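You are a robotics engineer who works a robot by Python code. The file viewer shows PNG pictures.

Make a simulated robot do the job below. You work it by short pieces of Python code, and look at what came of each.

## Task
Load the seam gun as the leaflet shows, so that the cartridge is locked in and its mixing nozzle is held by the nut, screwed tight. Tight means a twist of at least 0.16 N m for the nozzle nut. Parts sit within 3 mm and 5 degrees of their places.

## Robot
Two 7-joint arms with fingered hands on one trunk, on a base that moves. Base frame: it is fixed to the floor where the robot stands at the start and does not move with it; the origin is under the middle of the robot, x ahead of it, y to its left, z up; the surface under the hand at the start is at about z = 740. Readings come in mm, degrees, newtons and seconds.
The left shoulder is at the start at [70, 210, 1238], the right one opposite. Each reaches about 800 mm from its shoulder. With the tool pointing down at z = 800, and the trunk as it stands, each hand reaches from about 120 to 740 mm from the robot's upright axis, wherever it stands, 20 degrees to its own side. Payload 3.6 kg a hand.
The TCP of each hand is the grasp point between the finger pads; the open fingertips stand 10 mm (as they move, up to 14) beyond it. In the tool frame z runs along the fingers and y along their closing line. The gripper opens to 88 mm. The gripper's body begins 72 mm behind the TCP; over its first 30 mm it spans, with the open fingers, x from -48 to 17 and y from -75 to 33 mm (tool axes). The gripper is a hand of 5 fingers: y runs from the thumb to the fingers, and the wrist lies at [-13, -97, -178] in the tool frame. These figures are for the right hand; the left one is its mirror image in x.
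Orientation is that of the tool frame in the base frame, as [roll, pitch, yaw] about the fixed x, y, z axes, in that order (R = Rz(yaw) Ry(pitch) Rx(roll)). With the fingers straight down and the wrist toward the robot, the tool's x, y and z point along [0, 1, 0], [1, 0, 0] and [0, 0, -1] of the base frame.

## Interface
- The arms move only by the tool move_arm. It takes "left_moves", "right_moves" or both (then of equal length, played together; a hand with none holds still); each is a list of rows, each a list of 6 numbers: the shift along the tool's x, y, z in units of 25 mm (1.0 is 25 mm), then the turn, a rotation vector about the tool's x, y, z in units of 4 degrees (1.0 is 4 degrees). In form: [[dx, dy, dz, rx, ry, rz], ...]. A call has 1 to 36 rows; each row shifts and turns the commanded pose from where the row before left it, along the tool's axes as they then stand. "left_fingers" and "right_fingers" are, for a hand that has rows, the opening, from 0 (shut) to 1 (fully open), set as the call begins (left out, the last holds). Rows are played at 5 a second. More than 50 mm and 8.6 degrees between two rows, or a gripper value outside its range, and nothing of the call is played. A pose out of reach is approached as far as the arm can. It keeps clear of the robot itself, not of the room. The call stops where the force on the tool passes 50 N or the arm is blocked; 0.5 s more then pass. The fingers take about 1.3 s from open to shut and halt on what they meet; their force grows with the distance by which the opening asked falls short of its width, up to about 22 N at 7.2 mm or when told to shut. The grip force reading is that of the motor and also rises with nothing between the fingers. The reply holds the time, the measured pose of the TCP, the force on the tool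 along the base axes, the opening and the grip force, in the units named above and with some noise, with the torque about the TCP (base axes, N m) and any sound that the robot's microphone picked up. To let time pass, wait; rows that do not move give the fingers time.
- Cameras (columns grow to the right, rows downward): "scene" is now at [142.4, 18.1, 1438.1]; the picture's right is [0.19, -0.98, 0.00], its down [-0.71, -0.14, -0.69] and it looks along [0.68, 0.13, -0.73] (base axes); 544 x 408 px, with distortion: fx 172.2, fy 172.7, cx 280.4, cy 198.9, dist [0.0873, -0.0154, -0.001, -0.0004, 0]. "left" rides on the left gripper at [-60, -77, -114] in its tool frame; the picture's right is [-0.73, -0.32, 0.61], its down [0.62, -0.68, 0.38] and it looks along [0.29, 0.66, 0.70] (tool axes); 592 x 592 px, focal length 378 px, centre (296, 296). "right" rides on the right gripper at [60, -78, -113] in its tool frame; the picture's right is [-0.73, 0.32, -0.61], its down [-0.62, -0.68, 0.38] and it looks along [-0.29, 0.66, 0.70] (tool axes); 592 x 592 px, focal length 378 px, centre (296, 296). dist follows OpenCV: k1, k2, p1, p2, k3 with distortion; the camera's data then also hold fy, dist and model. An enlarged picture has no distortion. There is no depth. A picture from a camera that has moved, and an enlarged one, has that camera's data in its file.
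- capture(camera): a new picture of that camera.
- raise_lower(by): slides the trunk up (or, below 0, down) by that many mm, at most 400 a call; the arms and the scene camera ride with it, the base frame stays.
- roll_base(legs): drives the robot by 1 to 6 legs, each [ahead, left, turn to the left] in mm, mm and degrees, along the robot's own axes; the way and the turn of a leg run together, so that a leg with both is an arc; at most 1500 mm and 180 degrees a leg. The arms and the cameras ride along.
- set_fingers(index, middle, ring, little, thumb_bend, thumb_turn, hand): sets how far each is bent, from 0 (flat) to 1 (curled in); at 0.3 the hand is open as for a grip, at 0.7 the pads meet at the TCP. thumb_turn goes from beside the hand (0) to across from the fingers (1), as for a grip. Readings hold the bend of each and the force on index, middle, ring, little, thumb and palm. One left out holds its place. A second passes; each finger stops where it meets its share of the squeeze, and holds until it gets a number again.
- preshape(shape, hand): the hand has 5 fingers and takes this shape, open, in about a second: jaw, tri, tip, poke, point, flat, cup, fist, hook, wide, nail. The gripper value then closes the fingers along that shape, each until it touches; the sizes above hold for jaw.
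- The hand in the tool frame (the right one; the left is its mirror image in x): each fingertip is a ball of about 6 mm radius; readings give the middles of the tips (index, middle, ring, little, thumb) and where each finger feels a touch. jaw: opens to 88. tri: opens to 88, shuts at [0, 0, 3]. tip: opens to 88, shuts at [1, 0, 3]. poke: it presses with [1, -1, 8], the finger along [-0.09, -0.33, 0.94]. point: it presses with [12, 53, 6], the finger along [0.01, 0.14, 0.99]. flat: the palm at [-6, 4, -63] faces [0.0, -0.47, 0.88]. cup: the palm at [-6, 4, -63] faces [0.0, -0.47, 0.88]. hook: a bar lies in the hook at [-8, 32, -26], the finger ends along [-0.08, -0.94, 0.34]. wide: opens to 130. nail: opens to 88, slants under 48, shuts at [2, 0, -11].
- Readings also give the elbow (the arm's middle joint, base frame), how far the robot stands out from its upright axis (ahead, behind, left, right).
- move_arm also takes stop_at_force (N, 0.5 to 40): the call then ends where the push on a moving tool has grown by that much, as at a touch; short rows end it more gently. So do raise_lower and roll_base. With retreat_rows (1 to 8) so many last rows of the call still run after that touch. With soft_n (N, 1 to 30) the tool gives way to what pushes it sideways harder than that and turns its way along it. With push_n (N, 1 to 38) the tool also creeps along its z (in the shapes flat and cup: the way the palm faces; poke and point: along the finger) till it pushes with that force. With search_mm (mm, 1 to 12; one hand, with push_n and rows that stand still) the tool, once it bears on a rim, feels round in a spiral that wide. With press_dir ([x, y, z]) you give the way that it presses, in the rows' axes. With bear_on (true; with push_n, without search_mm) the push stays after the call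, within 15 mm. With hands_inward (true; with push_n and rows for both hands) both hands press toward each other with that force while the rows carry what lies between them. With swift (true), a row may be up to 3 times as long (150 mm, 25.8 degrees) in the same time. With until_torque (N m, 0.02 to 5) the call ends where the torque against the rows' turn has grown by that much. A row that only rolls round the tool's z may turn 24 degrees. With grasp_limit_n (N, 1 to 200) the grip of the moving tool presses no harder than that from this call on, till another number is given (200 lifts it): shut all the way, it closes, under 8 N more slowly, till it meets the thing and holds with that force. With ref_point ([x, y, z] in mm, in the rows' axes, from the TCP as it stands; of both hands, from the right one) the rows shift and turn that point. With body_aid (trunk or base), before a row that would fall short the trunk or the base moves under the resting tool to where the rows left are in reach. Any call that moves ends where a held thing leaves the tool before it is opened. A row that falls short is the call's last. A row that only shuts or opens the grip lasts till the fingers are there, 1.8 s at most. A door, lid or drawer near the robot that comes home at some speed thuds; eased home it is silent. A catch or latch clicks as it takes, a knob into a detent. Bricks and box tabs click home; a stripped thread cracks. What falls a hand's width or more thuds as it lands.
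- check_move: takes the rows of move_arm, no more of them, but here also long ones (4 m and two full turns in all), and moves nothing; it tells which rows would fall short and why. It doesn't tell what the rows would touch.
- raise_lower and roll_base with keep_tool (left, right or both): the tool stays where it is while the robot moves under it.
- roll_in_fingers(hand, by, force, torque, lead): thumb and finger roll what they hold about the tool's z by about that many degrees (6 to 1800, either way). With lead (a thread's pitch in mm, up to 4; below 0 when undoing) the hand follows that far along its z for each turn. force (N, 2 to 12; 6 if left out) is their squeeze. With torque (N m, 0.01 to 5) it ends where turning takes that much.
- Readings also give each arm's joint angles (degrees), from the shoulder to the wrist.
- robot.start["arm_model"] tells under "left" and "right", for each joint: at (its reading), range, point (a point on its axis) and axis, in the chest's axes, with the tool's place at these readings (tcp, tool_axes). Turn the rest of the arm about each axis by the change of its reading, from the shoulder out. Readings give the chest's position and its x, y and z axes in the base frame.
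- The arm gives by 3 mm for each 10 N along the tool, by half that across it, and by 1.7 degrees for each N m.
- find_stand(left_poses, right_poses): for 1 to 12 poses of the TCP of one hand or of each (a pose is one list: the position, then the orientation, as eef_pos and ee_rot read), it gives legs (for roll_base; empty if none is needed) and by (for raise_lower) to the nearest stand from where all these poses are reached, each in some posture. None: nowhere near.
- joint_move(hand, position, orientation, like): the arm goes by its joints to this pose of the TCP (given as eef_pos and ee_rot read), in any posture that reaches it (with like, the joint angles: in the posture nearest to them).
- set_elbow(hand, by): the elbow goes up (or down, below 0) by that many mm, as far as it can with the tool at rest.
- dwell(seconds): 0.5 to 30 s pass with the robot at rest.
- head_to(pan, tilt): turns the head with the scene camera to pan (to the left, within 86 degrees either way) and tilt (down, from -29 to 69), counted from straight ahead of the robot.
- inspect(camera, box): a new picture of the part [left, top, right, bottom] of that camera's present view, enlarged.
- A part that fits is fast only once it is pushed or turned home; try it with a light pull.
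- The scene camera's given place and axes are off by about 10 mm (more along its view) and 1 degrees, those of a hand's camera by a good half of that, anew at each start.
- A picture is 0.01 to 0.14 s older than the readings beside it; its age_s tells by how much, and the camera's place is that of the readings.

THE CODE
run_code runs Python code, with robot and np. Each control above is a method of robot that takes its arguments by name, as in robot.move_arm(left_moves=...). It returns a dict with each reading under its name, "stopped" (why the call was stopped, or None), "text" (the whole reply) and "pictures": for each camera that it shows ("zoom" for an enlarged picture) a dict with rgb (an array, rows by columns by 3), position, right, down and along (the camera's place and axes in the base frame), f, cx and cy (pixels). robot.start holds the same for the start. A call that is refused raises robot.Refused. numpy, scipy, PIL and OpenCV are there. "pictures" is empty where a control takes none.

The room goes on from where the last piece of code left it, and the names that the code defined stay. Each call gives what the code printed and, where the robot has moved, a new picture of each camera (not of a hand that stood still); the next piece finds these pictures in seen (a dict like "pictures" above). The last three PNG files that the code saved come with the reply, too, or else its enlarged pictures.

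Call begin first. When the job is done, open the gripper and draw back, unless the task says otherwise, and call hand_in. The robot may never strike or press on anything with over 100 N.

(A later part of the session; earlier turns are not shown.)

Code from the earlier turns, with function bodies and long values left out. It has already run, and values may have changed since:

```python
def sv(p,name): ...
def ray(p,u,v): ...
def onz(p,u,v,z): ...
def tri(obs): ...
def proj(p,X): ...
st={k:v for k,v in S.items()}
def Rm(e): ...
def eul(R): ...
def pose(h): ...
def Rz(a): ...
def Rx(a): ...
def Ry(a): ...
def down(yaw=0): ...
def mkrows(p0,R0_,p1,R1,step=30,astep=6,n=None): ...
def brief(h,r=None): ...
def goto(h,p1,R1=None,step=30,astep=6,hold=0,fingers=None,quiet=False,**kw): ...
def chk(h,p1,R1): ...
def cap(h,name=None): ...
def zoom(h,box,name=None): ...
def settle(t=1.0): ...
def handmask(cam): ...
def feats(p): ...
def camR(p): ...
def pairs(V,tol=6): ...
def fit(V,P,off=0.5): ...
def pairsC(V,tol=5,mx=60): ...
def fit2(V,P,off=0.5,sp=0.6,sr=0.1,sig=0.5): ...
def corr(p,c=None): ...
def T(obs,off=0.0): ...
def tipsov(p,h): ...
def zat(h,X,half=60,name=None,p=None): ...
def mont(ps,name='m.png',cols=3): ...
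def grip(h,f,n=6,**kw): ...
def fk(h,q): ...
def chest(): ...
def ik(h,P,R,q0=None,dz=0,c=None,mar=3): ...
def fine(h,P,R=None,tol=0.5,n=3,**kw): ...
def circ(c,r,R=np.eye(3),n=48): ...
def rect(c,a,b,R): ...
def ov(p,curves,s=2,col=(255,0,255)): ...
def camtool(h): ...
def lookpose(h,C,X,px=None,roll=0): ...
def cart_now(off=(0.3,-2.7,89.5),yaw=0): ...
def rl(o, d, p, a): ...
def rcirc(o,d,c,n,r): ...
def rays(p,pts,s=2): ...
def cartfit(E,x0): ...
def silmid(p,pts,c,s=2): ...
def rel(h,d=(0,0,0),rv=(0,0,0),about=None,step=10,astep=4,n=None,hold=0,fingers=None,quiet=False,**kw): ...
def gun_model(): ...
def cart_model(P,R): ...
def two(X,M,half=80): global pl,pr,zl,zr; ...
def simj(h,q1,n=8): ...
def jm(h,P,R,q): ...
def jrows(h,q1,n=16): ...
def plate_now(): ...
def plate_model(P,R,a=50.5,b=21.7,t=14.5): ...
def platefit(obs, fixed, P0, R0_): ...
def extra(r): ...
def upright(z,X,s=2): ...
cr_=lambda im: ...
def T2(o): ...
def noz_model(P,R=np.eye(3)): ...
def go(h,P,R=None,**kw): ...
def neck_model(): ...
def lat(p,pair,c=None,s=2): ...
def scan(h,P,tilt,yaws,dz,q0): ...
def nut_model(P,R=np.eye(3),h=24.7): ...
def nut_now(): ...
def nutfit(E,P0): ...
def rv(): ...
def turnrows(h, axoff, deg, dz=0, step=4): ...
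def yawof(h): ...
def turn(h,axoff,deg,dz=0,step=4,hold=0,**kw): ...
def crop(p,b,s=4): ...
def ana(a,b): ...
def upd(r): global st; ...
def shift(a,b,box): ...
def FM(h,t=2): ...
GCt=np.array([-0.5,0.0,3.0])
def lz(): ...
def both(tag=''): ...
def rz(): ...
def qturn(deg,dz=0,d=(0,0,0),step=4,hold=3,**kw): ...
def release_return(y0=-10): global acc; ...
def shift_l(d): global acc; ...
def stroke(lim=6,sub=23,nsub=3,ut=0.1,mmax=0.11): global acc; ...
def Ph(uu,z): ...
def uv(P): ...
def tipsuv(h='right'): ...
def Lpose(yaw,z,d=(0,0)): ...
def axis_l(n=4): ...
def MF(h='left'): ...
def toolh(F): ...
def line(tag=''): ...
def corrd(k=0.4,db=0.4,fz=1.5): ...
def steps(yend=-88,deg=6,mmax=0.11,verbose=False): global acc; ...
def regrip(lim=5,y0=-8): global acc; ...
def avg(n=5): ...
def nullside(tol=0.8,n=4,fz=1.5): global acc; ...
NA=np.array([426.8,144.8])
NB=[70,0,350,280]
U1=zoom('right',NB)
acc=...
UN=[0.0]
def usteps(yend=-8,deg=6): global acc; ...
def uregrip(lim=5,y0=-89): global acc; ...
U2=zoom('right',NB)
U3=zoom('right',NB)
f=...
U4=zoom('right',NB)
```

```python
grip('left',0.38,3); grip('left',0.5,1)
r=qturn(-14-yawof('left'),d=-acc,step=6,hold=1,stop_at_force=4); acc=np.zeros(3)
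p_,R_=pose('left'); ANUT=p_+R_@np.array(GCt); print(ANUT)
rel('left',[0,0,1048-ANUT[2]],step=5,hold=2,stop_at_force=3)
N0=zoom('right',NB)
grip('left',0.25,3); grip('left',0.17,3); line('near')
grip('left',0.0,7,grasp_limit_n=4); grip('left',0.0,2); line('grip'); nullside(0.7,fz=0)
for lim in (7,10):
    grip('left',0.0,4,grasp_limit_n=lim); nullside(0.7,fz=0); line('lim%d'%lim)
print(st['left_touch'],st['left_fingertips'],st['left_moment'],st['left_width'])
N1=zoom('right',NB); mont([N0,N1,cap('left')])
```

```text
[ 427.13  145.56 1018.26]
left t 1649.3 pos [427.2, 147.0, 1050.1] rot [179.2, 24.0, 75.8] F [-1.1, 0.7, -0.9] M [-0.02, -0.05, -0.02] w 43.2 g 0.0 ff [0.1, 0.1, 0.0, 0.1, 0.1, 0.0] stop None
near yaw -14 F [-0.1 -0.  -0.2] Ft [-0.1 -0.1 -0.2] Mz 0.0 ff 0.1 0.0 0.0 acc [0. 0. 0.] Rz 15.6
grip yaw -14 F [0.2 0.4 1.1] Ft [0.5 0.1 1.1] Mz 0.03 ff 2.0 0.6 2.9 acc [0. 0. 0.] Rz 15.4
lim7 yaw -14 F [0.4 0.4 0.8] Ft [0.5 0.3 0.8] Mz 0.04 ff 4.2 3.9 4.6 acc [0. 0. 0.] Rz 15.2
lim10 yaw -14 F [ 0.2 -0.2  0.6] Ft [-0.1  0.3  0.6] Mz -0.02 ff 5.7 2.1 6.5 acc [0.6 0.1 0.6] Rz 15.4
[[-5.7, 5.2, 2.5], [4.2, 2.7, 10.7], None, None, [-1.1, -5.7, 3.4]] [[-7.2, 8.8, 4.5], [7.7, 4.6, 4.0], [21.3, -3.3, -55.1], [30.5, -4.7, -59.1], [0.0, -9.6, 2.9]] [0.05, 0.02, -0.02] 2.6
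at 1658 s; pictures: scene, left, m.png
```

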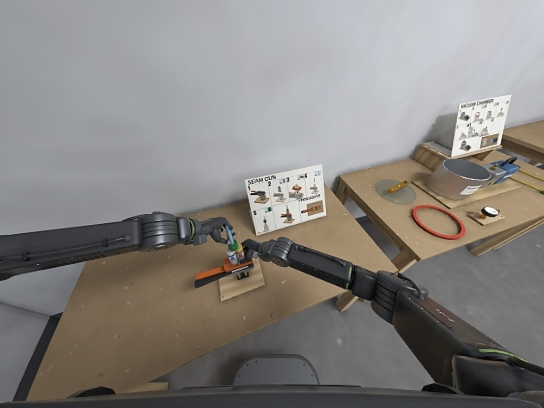

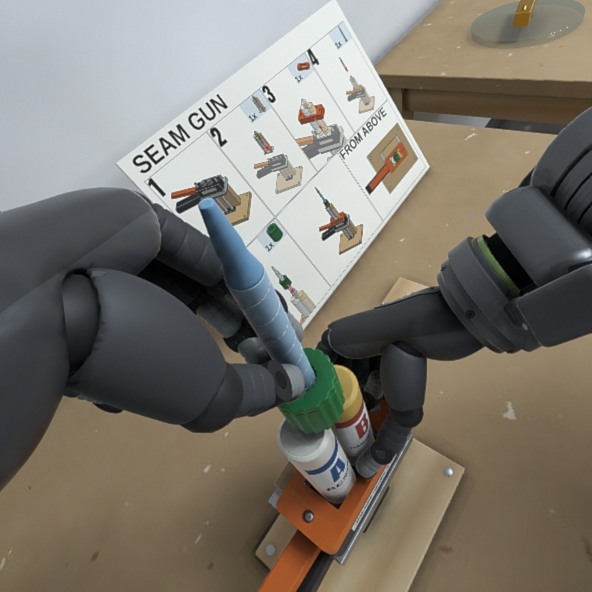

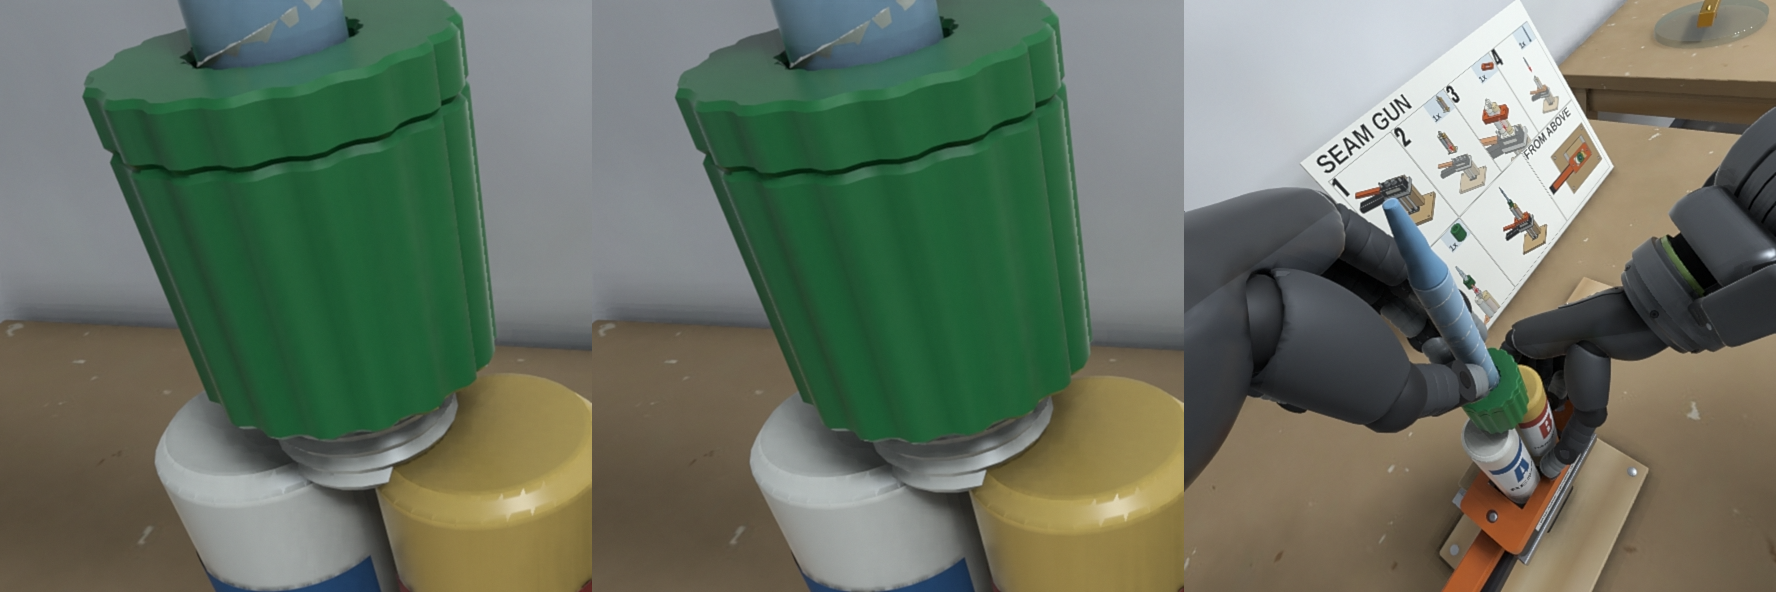

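```python
UP=0
for i in range(10):
    d=corrd(); d[2]=0.7; r=rel('left',d,n=1,hold=3,quiet=True); UP+=0.7; line('up %.1f'%UP)
    if 'heard' in r['text'] or MF()[2]<-7 or np.linalg.norm(MF()[:2])>2.0 or r['stopped']: break
N2=zoom('right',NB); mont([N1,N2,ana(N1['rgb'],N2['rgb'])])
```

```text
up 0.7 yaw -14 F [-0.   0.1 -1.7] Ft [ 0.1 -0.1 -1.7] Mz -0.03 ff 5.6 2.0 6.4 acc [0.6 0.1 0.6] Rz 16.3
up 1.4 yaw -14 F [ 0.   0.8 -2.5] Ft [ 0.8 -0.2 -2.5] Mz 0.02 ff 6.5 2.1 8.6 acc [0.6 0.1 0.6] Rz 16.7
up 2.1 yaw -14 F [-0.1  0.9 -4.2] Ft [ 0.8 -0.3 -4.2] Mz 0.01 ff 7.1 2.0 8.3 acc [0.6 0.1 0.6] Rz 16.0
up 2.8 yaw -14 F [ 0.2  0.8 -5.2] Ft [ 0.8 -0.  -5.2] Mz 0.02 ff 7.8 2.9 8.5 acc [0.6 0.1 0.6] Rz 16.6
up 3.5 yaw -14 F [-0.   0.7 -6.3] Ft [ 0.7 -0.2 -6.3] Mz 0.02 ff 8.3 2.7 8.7 acc [0.6 0.1 0.6] Rz 16.8
up 4.2 yaw -14 F [ 0.2  0.5 -5.9] Ft [ 0.5  0.1 -5.9] Mz 0.03 ff 8.3 2.4 8.8 acc [0.6 0.1 0.6] Rz 16.8
up 4.9 yaw -14 F [ 0.2  0.  -6. ] Ft [ 0.1  0.2 -6. ] Mz -0.02 ff 8.4 1.9 8.6 acc [0.6 0.1 0.6] Rz 16.6
up 5.6 yaw -14 F [ 0.1  0.1 -5.9] Ft [ 0.2  0.1 -5.9] Mz -0.02 ff 8.4 1.8 8.7 acc [0.6 0.1 0.6] Rz 15.9
up 6.3 yaw -14 F [-0.2  0.3 -6.2] Ft [ 0.2 -0.2 -6.2] Mz -0.01 ff 8.4 2.3 8.7 acc [0.6 0.1 0.6] Rz 16.5
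up 7.0 yaw -14 F [ 0.5  0.8 -5.8] Ft [ 0.8  0.3 -5.8] Mz 0.01 ff 8.4 2.3 8.7 acc [0.6 0.1 0.6] Rz 16.0
at 1667 s; pictures: scene, left, m.png
```

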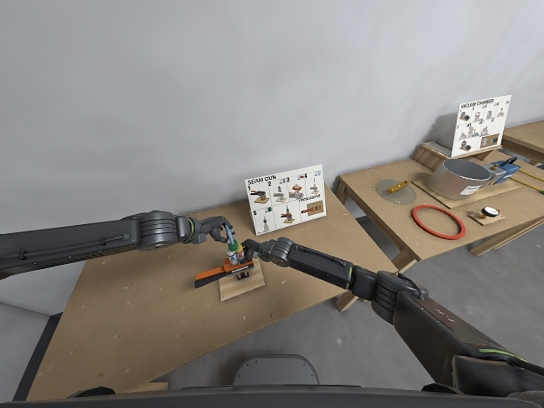

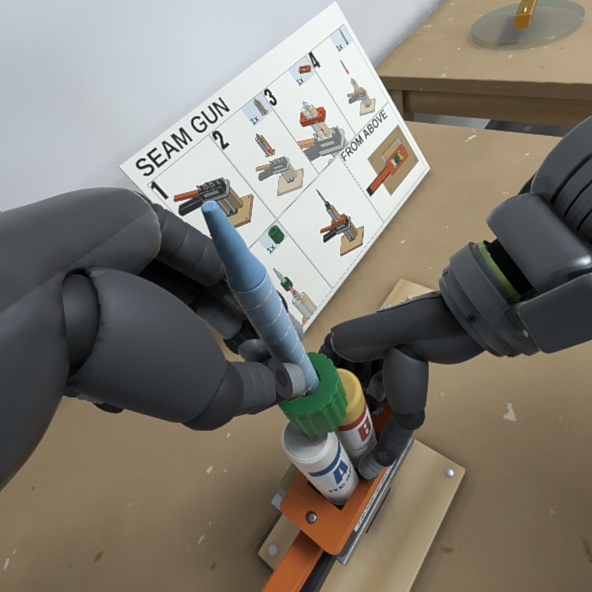

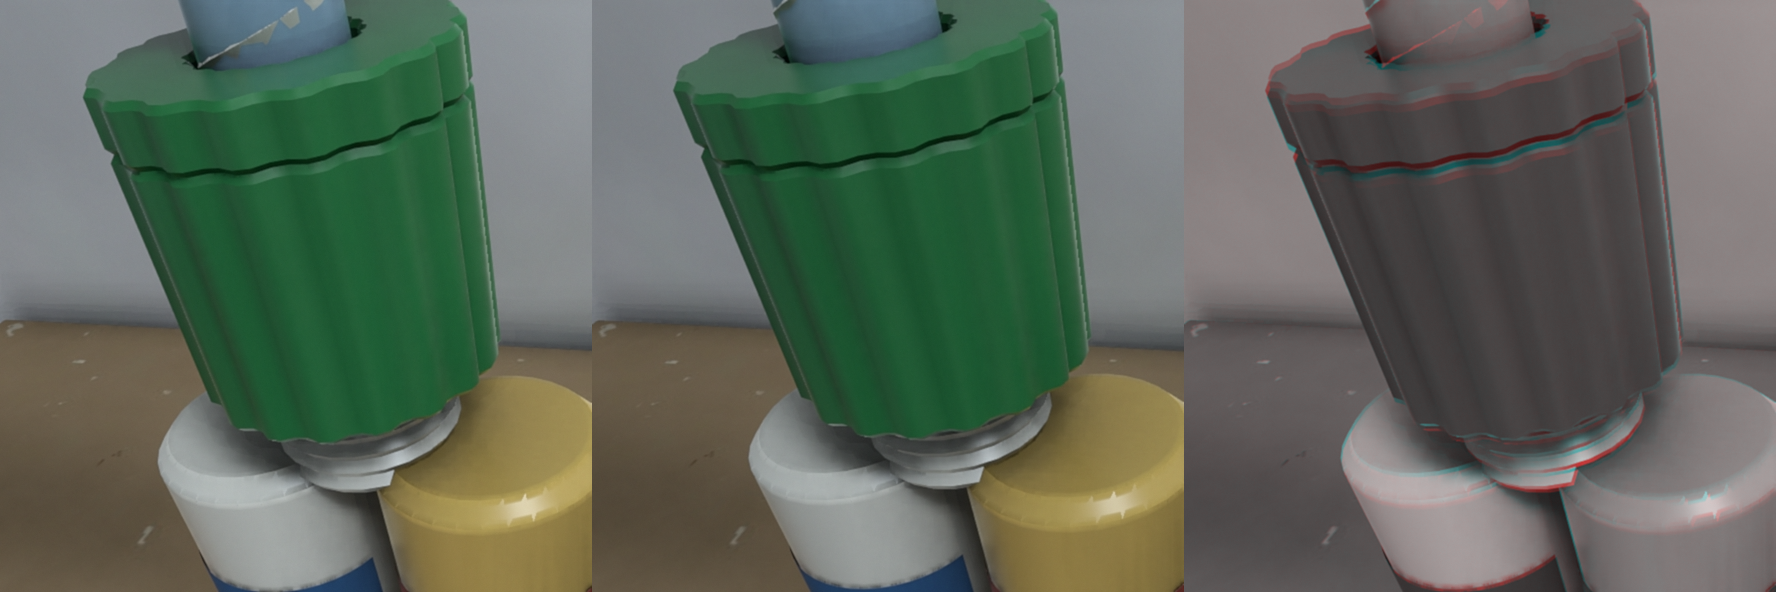

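```python
for i in range(2):
    d=corrd(); d[2]=0.6; r=rel('left',d,n=1,hold=3,quiet=True); UP+=0.6; line('up %.1f'%UP)
    if 'heard' in r['text'] or MF()[2]<-7.5 or np.linalg.norm(MF()[:2])>2.0 or r['stopped']: break
N3=zoom('right',NB)
for i in range(26):
    d=corrd(); d[2]=-0.8; r=rel('left',d,n=1,hold=3,quiet=True); UP-=0.8; line('up %.1f'%UP)
    if 'heard' in r['text'] or MF()[2]>9.5 or np.linalg.norm(MF()[:2])>2.0 or r['stopped'] or UP<-6: break
N4=zoom('right',NB); mont([N0,N3,N4])
```

```text
up 7.6 yaw -14 F [ 0.3  0.  -1.9] Ft [ 0.1  0.3 -1.9] Mz 0.0 ff 6.7 1.4 6.8 acc [0.6 0.1 0.6] Rz 15.7
up 8.2 yaw -14 F [ 0.   0.4 -1.4] Ft [ 0.4 -0.1 -1.4] Mz 0.01 ff 6.4 2.0 6.6 acc [0.6 0.1 0.6] Rz 15.9
up 7.4 yaw -14 F [ 0.2 -0.2 -0.5] Ft [-0.1  0.3 -0.5] Mz 0.0 ff 6.7 1.6 6.8 acc [0.6 0.1 0.6] Rz 16.0
up 6.6 yaw -14 F [-0.1 -0.4 -0.2] Ft [-0.4  0.  -0.2] Mz -0.02 ff 6.8 1.6 6.8 acc [0.6 0.1 0.6] Rz 15.3
up 5.8 yaw -14 F [-0.   0.2  1.8] Ft [ 0.2 -0.1  1.8] Mz 0.0 ff 8.7 2.0 9.2 acc [0.6 0.1 0.6] Rz 15.6
up 5.0 yaw -14 F [-0.2  0.2  1.8] Ft [ 0.1 -0.3  1.8] Mz 0.02 ff 7.2 1.0 6.8 acc [0.6 0.1 0.6] Rz 15.7
up 4.2 yaw -14 F [-0.   0.6  2.9] Ft [ 0.6 -0.2  2.9] Mz 0.0 ff 9.1 1.7 9.5 acc [0.6 0.1 0.6] Rz 16.0
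up 3.4 yaw -14 F [-0.4  1.   3.2] Ft [ 0.8 -0.6  3.2] Mz -0.01 ff 9.6 1.8 10.2 acc [0.6 0.1 0.6] Rz 15.0
up 2.6 yaw -14 F [-0.2  0.7  4.8] Ft [ 0.6 -0.4  4.8] Mz 0.01 ff 9.8 2.2 10.2 acc [0.6 0.1 0.6] Rz 15.3
up 1.8 yaw -14 F [-0.1  0.7  4.5] Ft [ 0.7 -0.3  4.5] Mz -0.01 ff 9.8 1.2 10.3 acc [0.6 0.1 0.6] Rz 15.5
up 1.0 yaw -14 F [0.1 0.6 5.5] Ft [ 0.6 -0.1  5.5] Mz -0.03 ff 10.0 1.3 10.3 acc [0.6 0.1 0.6] Rz 14.4
up 0.2 yaw -14 F [-0.1  0.3  6.2] Ft [ 0.3 -0.2  6.2] Mz 0.01 ff 9.6 0.1 10.4 acc [0.6 0.1 0.6] Rz 15.6
up -0.6 yaw -14 F [-0.1  0.1  7.1] Ft [ 0.1 -0.1  7.1] Mz -0.06 ff 9.4 0.0 10.7 acc [0.6 0.1 0.6] Rz 15.8
up -1.4 yaw -14 F [-0.6 -0.1  7.8] Ft [-0.2 -0.6  7.8] Mz -0.03 ff 9.5 0.0 10.8 acc [0.6 0.1 0.6] Rz 15.3
up -2.2 yaw -14 F [-0.7 -0.1  6.4] Ft [-0.2 -0.7  6.4] Mz 0.05 ff 9.4 0.0 10.2 acc [0.6 0.1 0.6] Rz 15.5
up -3.0 yaw -14 F [-0.2 -0.   6.2] Ft [-0.1 -0.2  6.2] Mz -0.02 ff 8.9 0.0 9.6 acc [0.6 0.1 0.6] Rz 15.6
up -3.8 yaw -14 F [0.1 0.3 5.9] Ft [0.3 0.  5.9] Mz 0.02 ff 9.0 0.0 9.5 acc [0.6 0.1 0.6] Rz 16.1
up -4.6 yaw -14 F [ 0.1 -0.   6.8] Ft [-0.   0.1  6.8] Mz -0.04 ff 9.4 0.1 9.5 acc [0.6 0.1 0.6] Rz 15.8
up -5.4 yaw -14 F [ 0.3 -0.4  6.9] Ft [-0.3  0.3  6.9] Mz -0.02 ff 9.3 0.0 9.1 acc [0.6 0.1 0.6] Rz 13.8
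up -6.2 yaw -14 F [ 0.7 -0.6  7. ] Ft [-0.4  0.8  7. ] Mz 0.0 ff 9.6 0.1 8.9 acc [0.6 0.1 0.6] Rz 15.5
at 1687 s; pictures: scene, left, m.png
```

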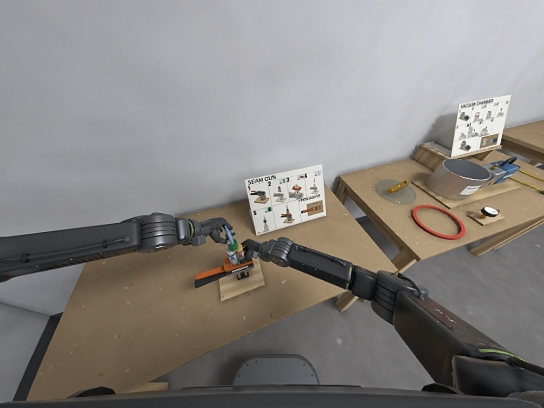

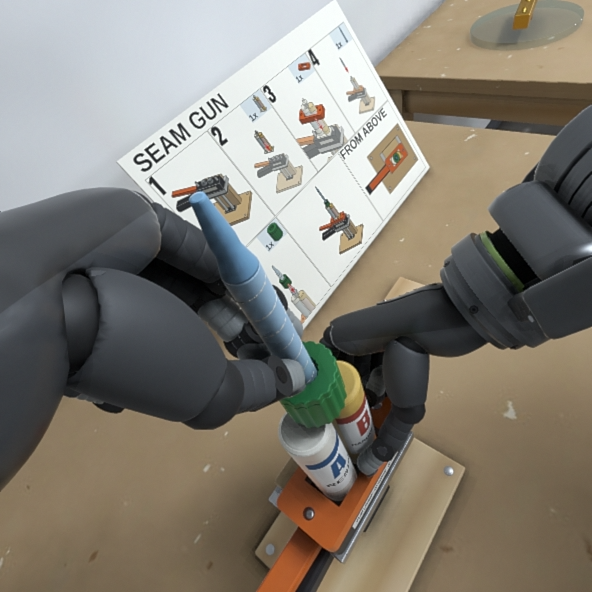

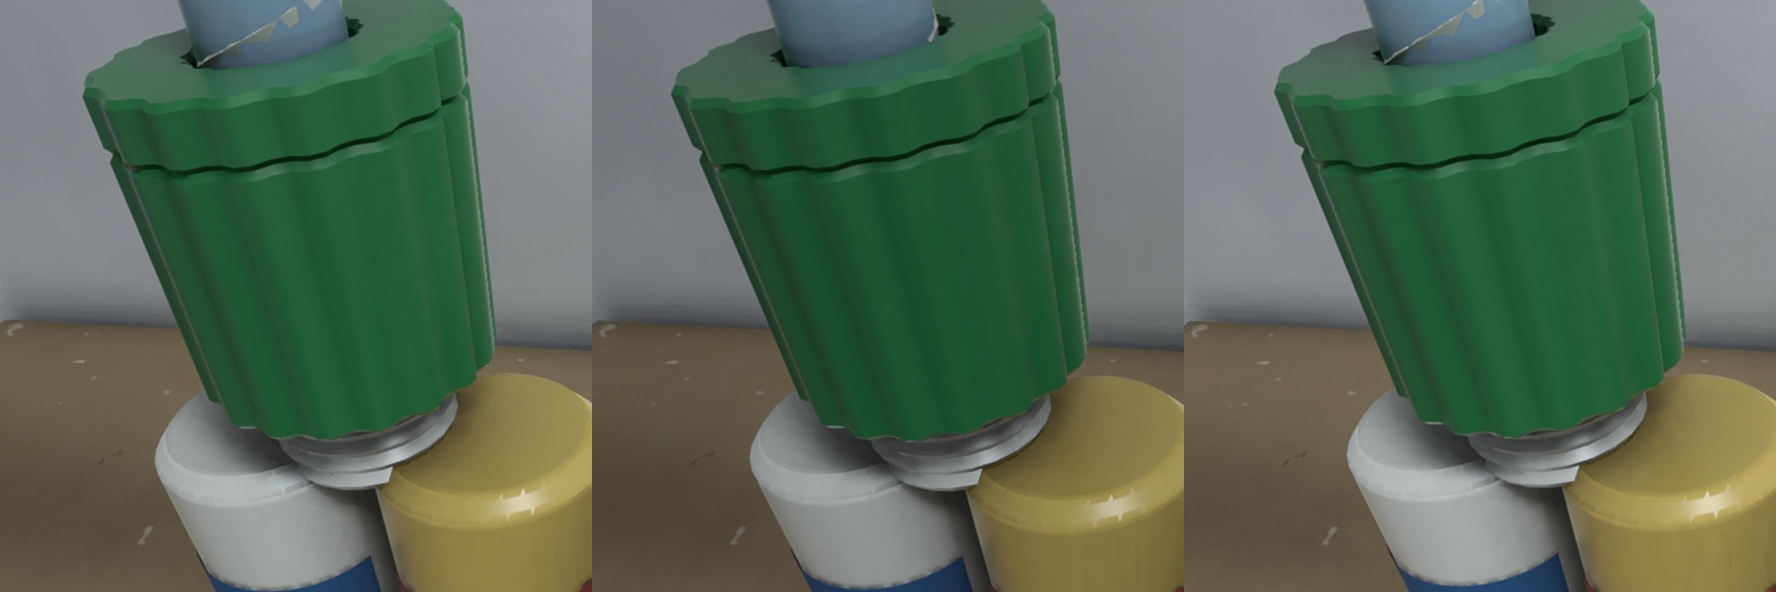

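```python
print(st['left_touch'],st['left_fingertips'])
for i in range(4):
    d=corrd(); d[2]=0.8; r=rel('left',d,n=1,hold=3,quiet=True); line('ease')
    if MF()[2]<1.5: break
grip('left',0.2,4); grip('left',0.25,2); line('open')
N5=zoom('right',NB)
y=np.radians(yawof('left')); ex=np.array([-np.sin(y),np.cos(y),0])
p_,R_=pose('left'); a=p_+R_@np.array(GCt); print(a, 'offset along ex',(a-np.array([*NA,0]))@ex)
rel('left',-2.0*ex+[0,0,1050-a[2]],step=2,hold=2)
grip('left',0.17,3); grip('left',0.0,7,grasp_limit_n=4); grip('left',0.0,2); line('grip'); nullside(0.7,fz=0)
for lim in (8,12,16):
    grip('left',0.0,4,grasp_limit_n=lim); nullside(0.7,fz=0); line('lim%d'%lim)
    print(st['left_touch'],st['left_fingertips'][:2],st['left_fingertips'][4])
N6=zoom('right',NB); mont([N0,N5,N6])
```

```text
[[-7.1, 7.2, 3.4], None, None, None, [-2.1, -4.6, 3.3]] [[-8.6, 9.2, 4.2], [8.3, 0.2, 0.3], [21.3, -3.3, -55.1], [30.5, -4.7, -59.1], [-0.6, -7.3, 1.5]]
ease yaw -14 F [0.3 0.1 7.8] Ft [0.2 0.3 7.8] Mz -0.03 ff 9.3 0.1 9.6 acc [0.6 0.1 0.6] Rz 14.7
ease yaw -14 F [-0.7 -0.6  6.3] Ft [-0.7 -0.6  6.3] Mz -0.01 ff 9.0 0.0 9.6 acc [0.6 0.1 0.6] Rz 15.8
ease yaw -14 F [-0.5 -0.4  5.6] Ft [-0.5 -0.4  5.6] Mz 0.0 ff 9.0 0.1 9.5 acc [0.6 0.1 0.6] Rz 15.0
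ease yaw -14 F [ 0.6 -0.3  3.4] Ft [-0.1  0.6  3.4] Mz 0.0 ff 9.3 0.0 8.7 acc [0.6 0.1 0.6] Rz 15.2
open yaw -14 F [-0.   0.2 -0.2] Ft [ 0.2 -0.1 -0.2] Mz -0.01 ff 0.1 0.0 0.0 acc [0.6 0.1 0.6] Rz 16.2
[ 426.94  148.95 1045.17] offset along ex 4.065071315409393
left t 1693.6 pos [426.1, 147.8, 1051.9] rot [178.9, 24.2, 75.7] F [0.5, 1.2, -0.8] M [0.0, 0.0, -0.01] w 23.0 g 0.0 ff [0.0, 0.1, 0.0, 0.0, 0.0, 0.1] stop None
grip yaw -14 F [0.4 1.2 0.7] Ft [1.2 0.1 0.7] Mz 0.01 ff 1.7 1.5 2.4 acc [0.6 0.1 0.6] Rz 16.1
lim8 yaw -14 F [ 0.2  0.2 -0.9] Ft [ 0.2  0.1 -0.9] Mz 0.02 ff 3.6 1.5 4.1 acc [1.6 2.  0.9] Rz 15.7
[[-6.5, 5.0, 3.5], [2.7, 1.6, 9.7], None, None, [-2.2, -4.9, 3.3]] [[-7.2, 8.8, 3.3], [6.4, 4.0, 4.1]] [0.3, -10.2, 2.1]
lim12 yaw -14 F [ 0.3 -0.1 -0.5] Ft [-0.   0.3 -0.5] Mz 0.03 ff 4.0 0.0 3.8 acc [1.6 2.  0.9] Rz 15.3
[[-7.0, 6.2, 4.4], None, None, None, [-2.3, -4.9, 2.6]] [[-6.8, 10.1, 4.1], [7.8, 1.2, 0.7]] [-0.5, -9.8, 1.9]
lim16 yaw -14 F [ 0.1  0.  -0.1] Ft [ 0.   0.1 -0.1] Mz -0.01 ff 5.4 0.1 5.6 acc [1.6 2.  0.9] Rz 15.0
[[-7.3, 5.2, 2.6], None, None, None, [-1.2, -4.5, 3.0]] [[-6.8, 10.1, 4.1], [7.8, 1.2, 0.7]] [0.8, -8.6, 2.8]
at 1706 s; pictures: scene, left, m.png
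```

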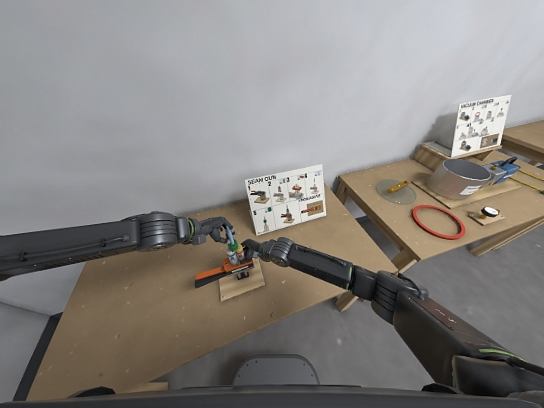

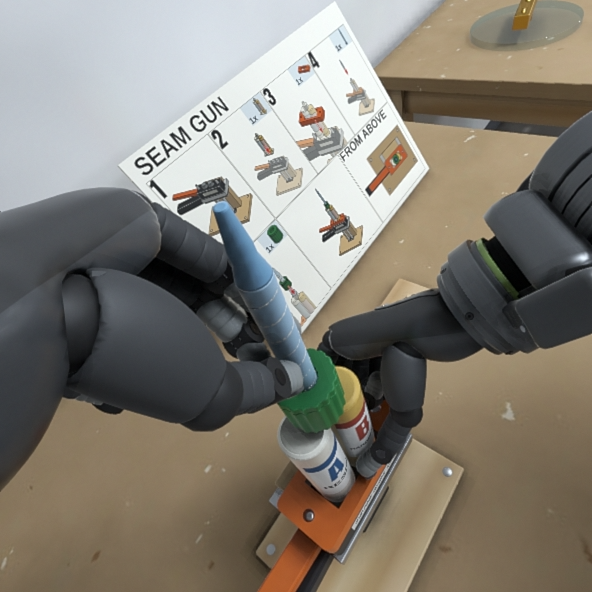

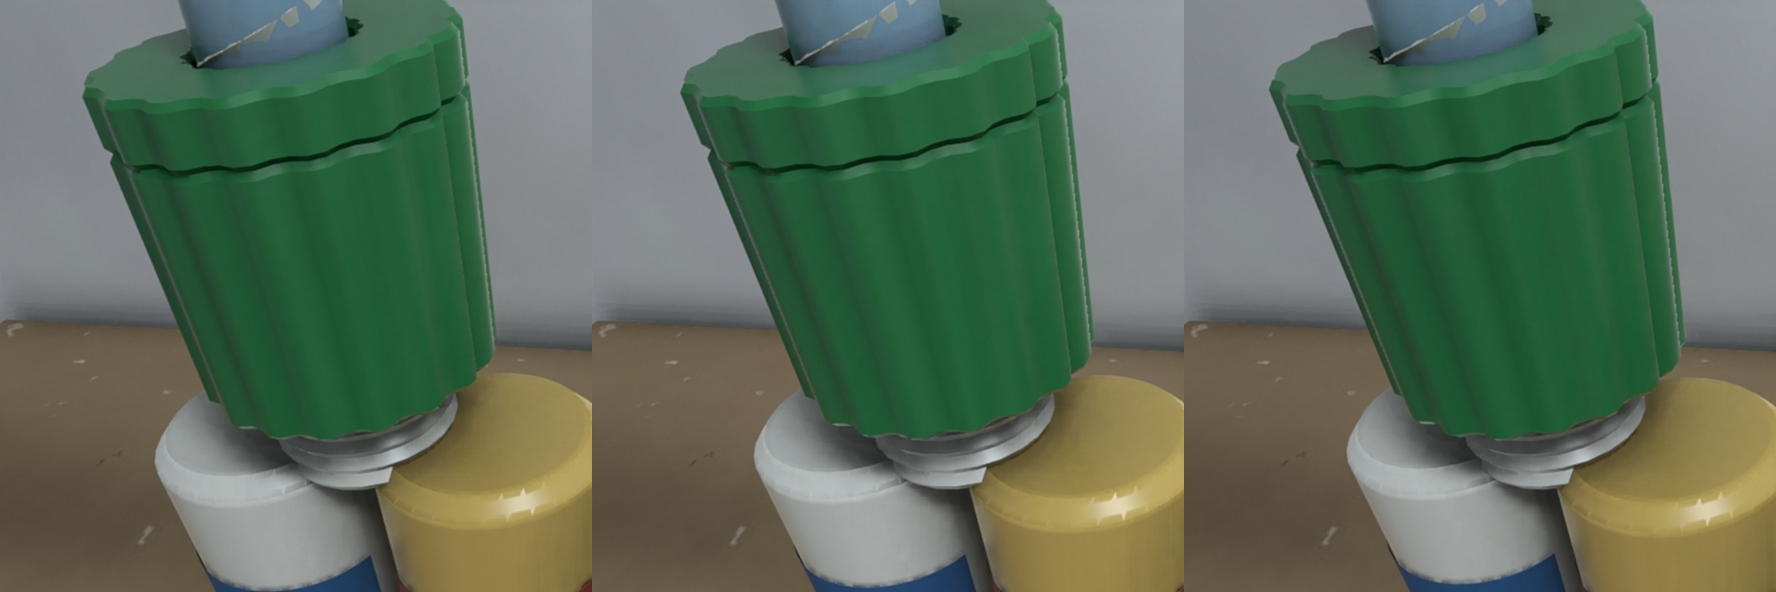

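```python
grip('left',0.2,4); grip('left',0.35,2); line('open')
rel('left',25*ex,step=6,stop_at_force=3)
r=upd(robot.preshape(shape='tip',hand='left')); grip('left',0.3,6); print(st['left_fingertips'])
pl=cap('left')
p_,R_=pose('left'); tp=np.array(st['left_fingertips']); c=(tp[0]+tp[4])/2; print(c)
tgt=np.array([426.3,144.7,1052])
rel('left',tgt-(p_+R_@c),step=4,hold=2,stop_at_force=3)
p_,R_=pose('left'); print(p_+R_@c)
grip('left',0.18,4); print(st['left_fingertips'])
z=zat('left',tgt,half=70); q=corr(z)
tp=np.array(st['left_fingertips']); p_,R_=pose('left')
print('proj axis',[np.round(proj(q,[426.3,144.7,zz]),0) for zz in (1030,1052,1070)],'tips',[np.round(proj(q,p_+R_@tp[i]),0) for i in (0,4)])
mont([z,cap('left')],cols=2)
```

```text
open yaw -14 F [-0.1 -0.1  0.1] Ft [-0.2 -0.1  0.1] Mz 0.01 ff 0.0 0.1 0.1 acc [1.6 2.  0.9] Rz 15.7
left t 1710.2 pos [433.2, 173.0, 1053.8] rot [178.9, 24.0, 75.6] F [-0.6, 0.7, 0.0] M [0.0, -0.02, 0.01] w 30.5 g 0.0 ff [0.0, 0.0, 0.1, 0.0, 0.0, 0.0] stop None
[[-0.4, 19.1, 2.4], [6.5, -2.7, -39.3], [20.6, -5.8, -46.3], [30.5, -7.8, -50.9], [0.4, -19.0, 3.6]]
[0.   0.05 3.  ]
left t 1716.1 pos [427.7, 145.6, 1054.0] rot [178.9, 24.0, 75.7] F [0.2, -0.4, -0.1] M [0.0, 0.02, -0.01] w 24.5 g 0.1 ff [0.1, 0.0, 0.0, 0.1, 0.0, 0.1] stop None
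[ 427.5   144.39 1051.26]
[[-1.5, 11.5, 2.8], [6.5, -3.1, -43.0], [21.5, -4.7, -49.5], [30.0, -6.4, -54.6], [-0.9, -13.3, 2.9]]
proj axis [array([360., 406.]), array([297., 299.]), array([234., 193.])] tips [array([269., 188.]), array([348., 411.])]
at 1718 s; pictures: scene, left, m.png
```

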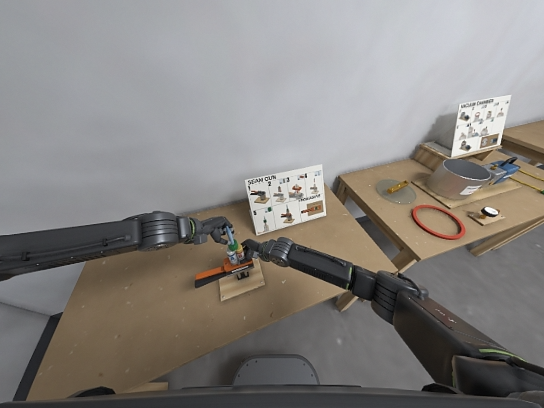

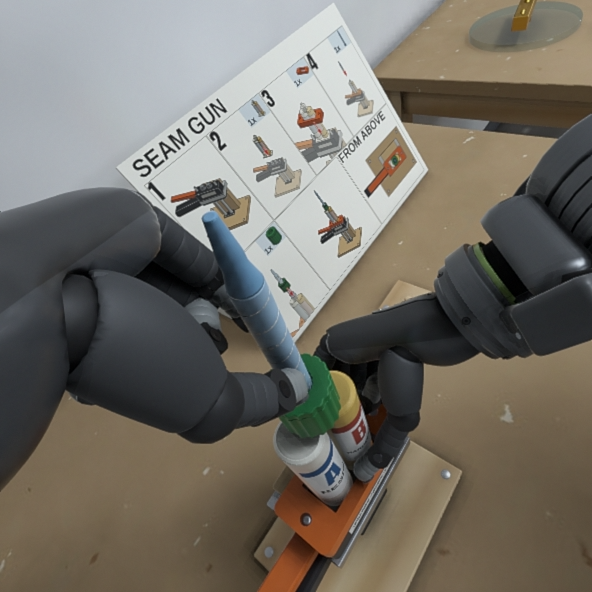

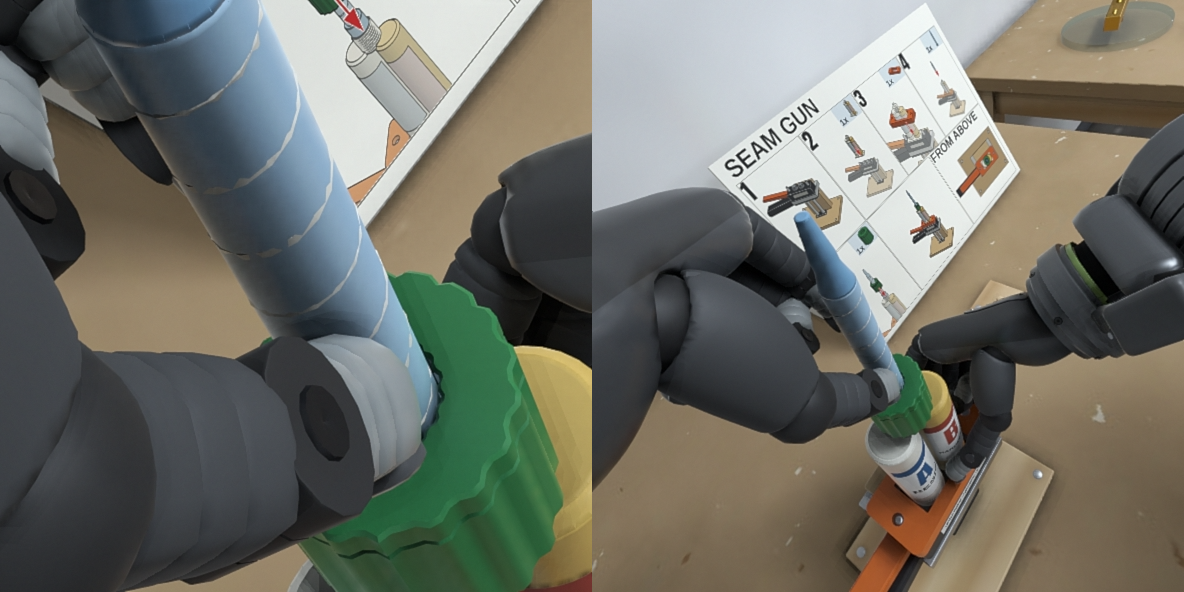

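```python
acc=np.zeros(3)
grip('left',0.0,6,grasp_limit_n=4); grip('left',0.0,2); line('grip'); print(st['left_touch'],st['left_fingertips'][0],st['left_fingertips'][4]); nullside(0.7,fz=0)
for lim in (8,12,16):
    grip('left',0.0,4,grasp_limit_n=lim); nullside(0.7,fz=0); line('lim%d'%lim)
    print(st['left_touch'],st['left_fingertips'][0],st['left_fingertips'][4])
N7=zoom('right',NB); UP=0
for i in range(12):
    d=corrd(); d[2]=-0.8; r=rel('left',d,n=1,hold=3,quiet=True); UP-=0.8; line('up %.1f'%UP)
    if 'heard' in r['text'] or MF()[2]>11.5 or np.linalg.norm(MF()[:2])>2.0 or r['stopped']: break
N8=zoom('right',NB); mont([N0,N7,N8])
```

```text
grip yaw -14 F [0.  0.3 0.6] Ft [ 0.3 -0.1  0.6] Mz 0.0 ff 4.9 0.0 5.3 acc [0. 0. 0.] Rz 16.2
[[-1.0, 6.0, 3.6], None, None, None, [-0.9, -5.8, 3.1]] [0.3, 10.2, 3.6] [0.7, -10.8, 2.9]
lim8 yaw -14 F [-0.1 -0.   0.5] Ft [-0.  -0.1  0.5] Mz 0.01 ff 4.4 0.0 4.4 acc [0. 0. 0.] Rz 14.9
[[-0.8, 5.9, 4.2], None, None, None, [-0.5, -6.7, 3.3]] [0.3, 10.2, 3.6] [0.7, -10.8, 2.9]
lim12 yaw -14 F [ 0.2 -0.1  0.4] Ft [-0.   0.2  0.4] Mz 0.02 ff 7.0 0.0 6.8 acc [0. 0. 0.] Rz 16.8
[[-0.7, 6.3, 4.2], None, None, None, [-0.8, -6.2, 3.0]] [-0.6, 9.4, 4.2] [0.7, -10.8, 2.9]
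lim16 yaw -14 F [-0.1  0.4 -0.1] Ft [ 0.3 -0.2 -0.1] Mz 0.01 ff 8.5 0.1 8.6 acc [0. 0. 0.] Rz 16.7
[[-0.9, 6.4, 3.7], None, None, None, [0.3, -5.2, 2.3]] [-0.6, 9.4, 4.2] [0.7, -10.8, 2.9]
up -0.8 yaw -14 F [0.1 0.2 0.6] Ft [0.2 0.1 0.6] Mz 0.0 ff 8.8 0.0 8.7 acc [0. 0. 0.] Rz 16.4
up -1.6 yaw -14 F [0.5 0.5 2.6] Ft [0.6 0.3 2.6] Mz 0.01 ff 15.2 0.0 15.3 acc [0. 0. 0.] Rz 16.4
up -2.4 yaw -14 F [0.5 0.8 3. ] Ft [0.8 0.3 3. ] Mz 0.02 ff 16.1 0.1 16.1 acc [0. 0. 0.] Rz 16.8
up -3.2 yaw -14 F [0.2 0.2 3.8] Ft [0.2 0.2 3.8] Mz 0.02 ff 16.2 0.0 15.9 acc [0. 0. 0.] Rz 14.3
up -4.0 yaw -14 F [0.3 0.  5.8] Ft [0.1 0.3 5.8] Mz 0.03 ff 16.5 0.1 16.5 acc [0. 0. 0.] Rz 16.5
up -4.8 yaw -14 F [0.8 0.5 6.2] Ft [0.7 0.7 6.2] Mz 0.03 ff 17.0 0.1 16.6 acc [0. 0. 0.] Rz 15.3
up -5.6 yaw -14 F [0.4 1.1 8.2] Ft [1.2 0.1 8.2] Mz 0.05 ff 17.1 0.0 17.5 acc [0. 0. 0.] Rz 15.1
up -6.4 yaw -14 F [ 1.5  0.3 10. ] Ft [ 0.6  1.4 10. ] Mz 0.02 ff 17.7 0.0 17.0 acc [0. 0. 0.] Rz 15.8
up -7.2 yaw -14 F [-0.1  0.5 10.8] Ft [ 0.5 -0.2 10.8] Mz 0.01 ff 17.1 0.0 18.2 acc [0. 0. 0.] Rz 15.1
up -8.0 yaw -14 F [-0.4  0.2 13.1] Ft [ 0.1 -0.5 13.1] Mz 0.02 ff 17.3 0.1 18.6 acc [0. 0. 0.] Rz 14.9
at 1733 s; pictures: scene, left, m.png
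```

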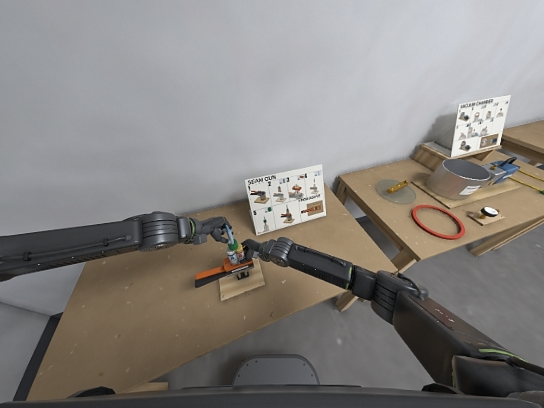

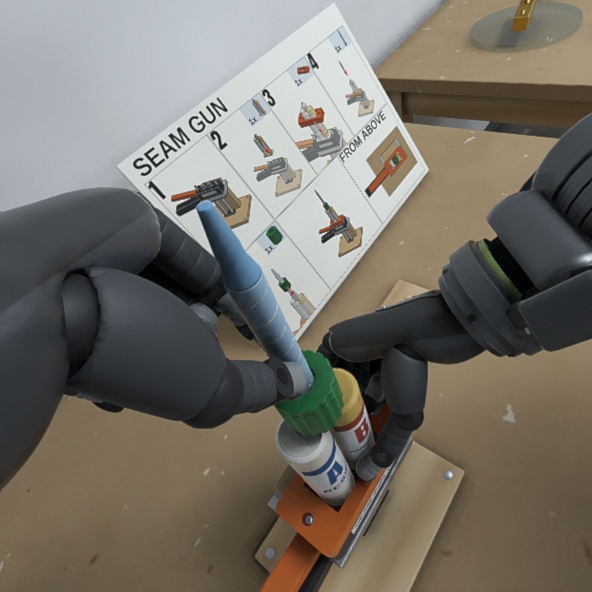

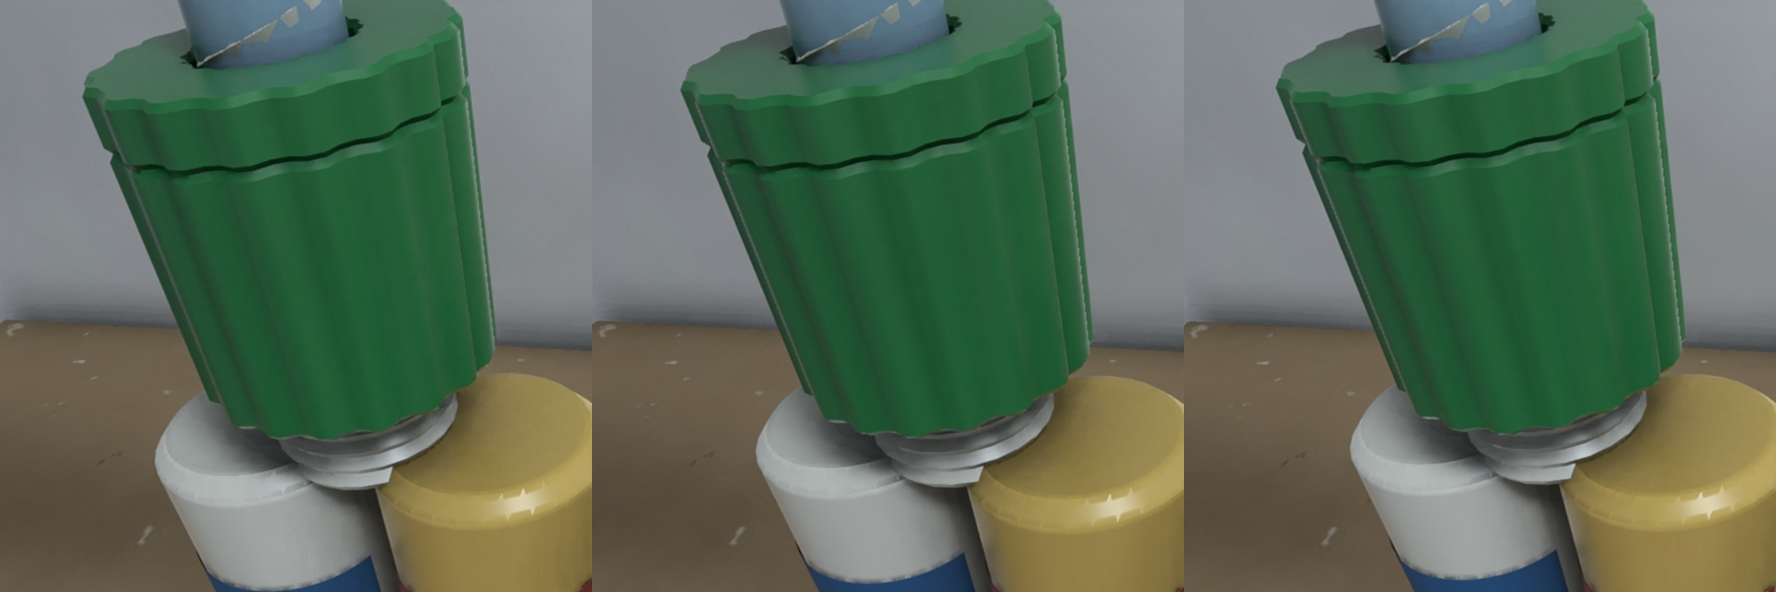

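```python
for i in range(12):
    d=corrd(); d[2]=0.9; r=rel('left',d,n=1,hold=3,quiet=True)
    if MF()[2]<3.0: break
line('eased')
grip('left',0.0,3,grasp_limit_n=6)
grip('left',0.2,4); grip('left',0.35,2); line('open')
N9=zoom('right',NB)
rel('left',28*ex,step=6,stop_at_force=3)
r=upd(robot.preshape(shape='tri',hand='left')); grip('left',0.5,5)
NA=np.array([427.2,145.0])
P,R=Lpose(-10,1015.5)
go('left',P+[5,28,4],R,step=6,stop_at_force=3)
go('left',P,R,step=4,stop_at_force=3)
p_,R_=pose('left'); a=p_+R_@np.array(GCt); print(a)
rel('left',0.5*(np.array([*NA,1015.5])-a),n=1,hold=2)
acc=np.zeros(3); TURNED=[0.0]
regrip(); f=steps()
N10=zoom('right',NB); mont([N0,N9,N10])
```

```text
eased yaw -14 F [-0.1  0.3  1.5] Ft [ 0.3 -0.2  1.5] Mz -0.01 ff 6.9 0.1 8.4 acc [0. 0. 0.] Rz 15.5
open yaw -14 F [ 0.4  0.1 -0.2] Ft [ 0.2  0.3 -0.2] Mz 0.0 ff 0.0 0.1 0.0 acc [0. 0. 0.] Rz 15.5
left t 1744.3 pos [434.2, 175.2, 1051.3] rot [179.2, 24.2, 75.7] F [0.5, -0.1, 0.3] M [0.0, 0.0, 0.01] w 31.8 g 0.0 ff [0.0, 0.0, 0.0, 0.0, 0.0, 0.1] stop None
left t 1749.0 pos [432.9, 174.7, 1024.3] rot [179.6, 25.0, 79.9] F [0.3, -0.1, 0.0] M [-0.01, -0.02, 0.02] w 43.5 g 0.1 ff [0.0, 0.1, 0.1, 0.0, 0.1, 0.0] stop None
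left t 1751.1 pos [427.2, 148.1, 1016.6] rot [-179.8, 25.0, 80.0] F [0.9, 0.4, 0.0] M [0.0, 0.01, 0.02] w 43.5 g 0.0 ff [0.0, 0.0, 0.0, 0.0, 0.0, 0.1] stop None
[ 426.89  146.41 1014.09]
left t 1751.7 pos [425.4, 146.6, 1017.0] rot [-179.8, 25.0, 80.0] F [0.8, 0.2, -0.6] M [-0.01, 0.03, -0.01] w 43.5 g 0.0 ff [0.0, 0.1, 0.1, 0.1, 0.0, 0.0] stop None
grip [ 426.7  144.7 1013.3] yaw -8 F [ 0.1 -0.6  0.1] Ft [-0.5  0.1  0.1] Mz 0.03 ff 2.2 1.0 2.8 acc [0. 0. 0.] Rz 15.2
side [0.7, 0.5, 0.9, 0.6, 0.7, 0.8, 0.6, 0.5, 0.9, 0.6, 0.7, 0.5, 0.7] 
 Fz [2.5, 1.4, 1.6, 1.3, 1.0, 1.0, 0.8, 1.1, 0.7, 1.5, 3.2, 1.3, 1.0] 
 Mz [0.04, 0.04, 0.05, 0.05, 0.03, 0.02, 0.04, 0.03, 0.03, 0.04, 0.03, 0.0, 0.04] mean 0.033
  acc [ 2.  -0.  -1.4] turned 78 flag None R [0.0, 0.8, 15.5] t 1774.1
at 1774 s; pictures: scene, left, m.png
```

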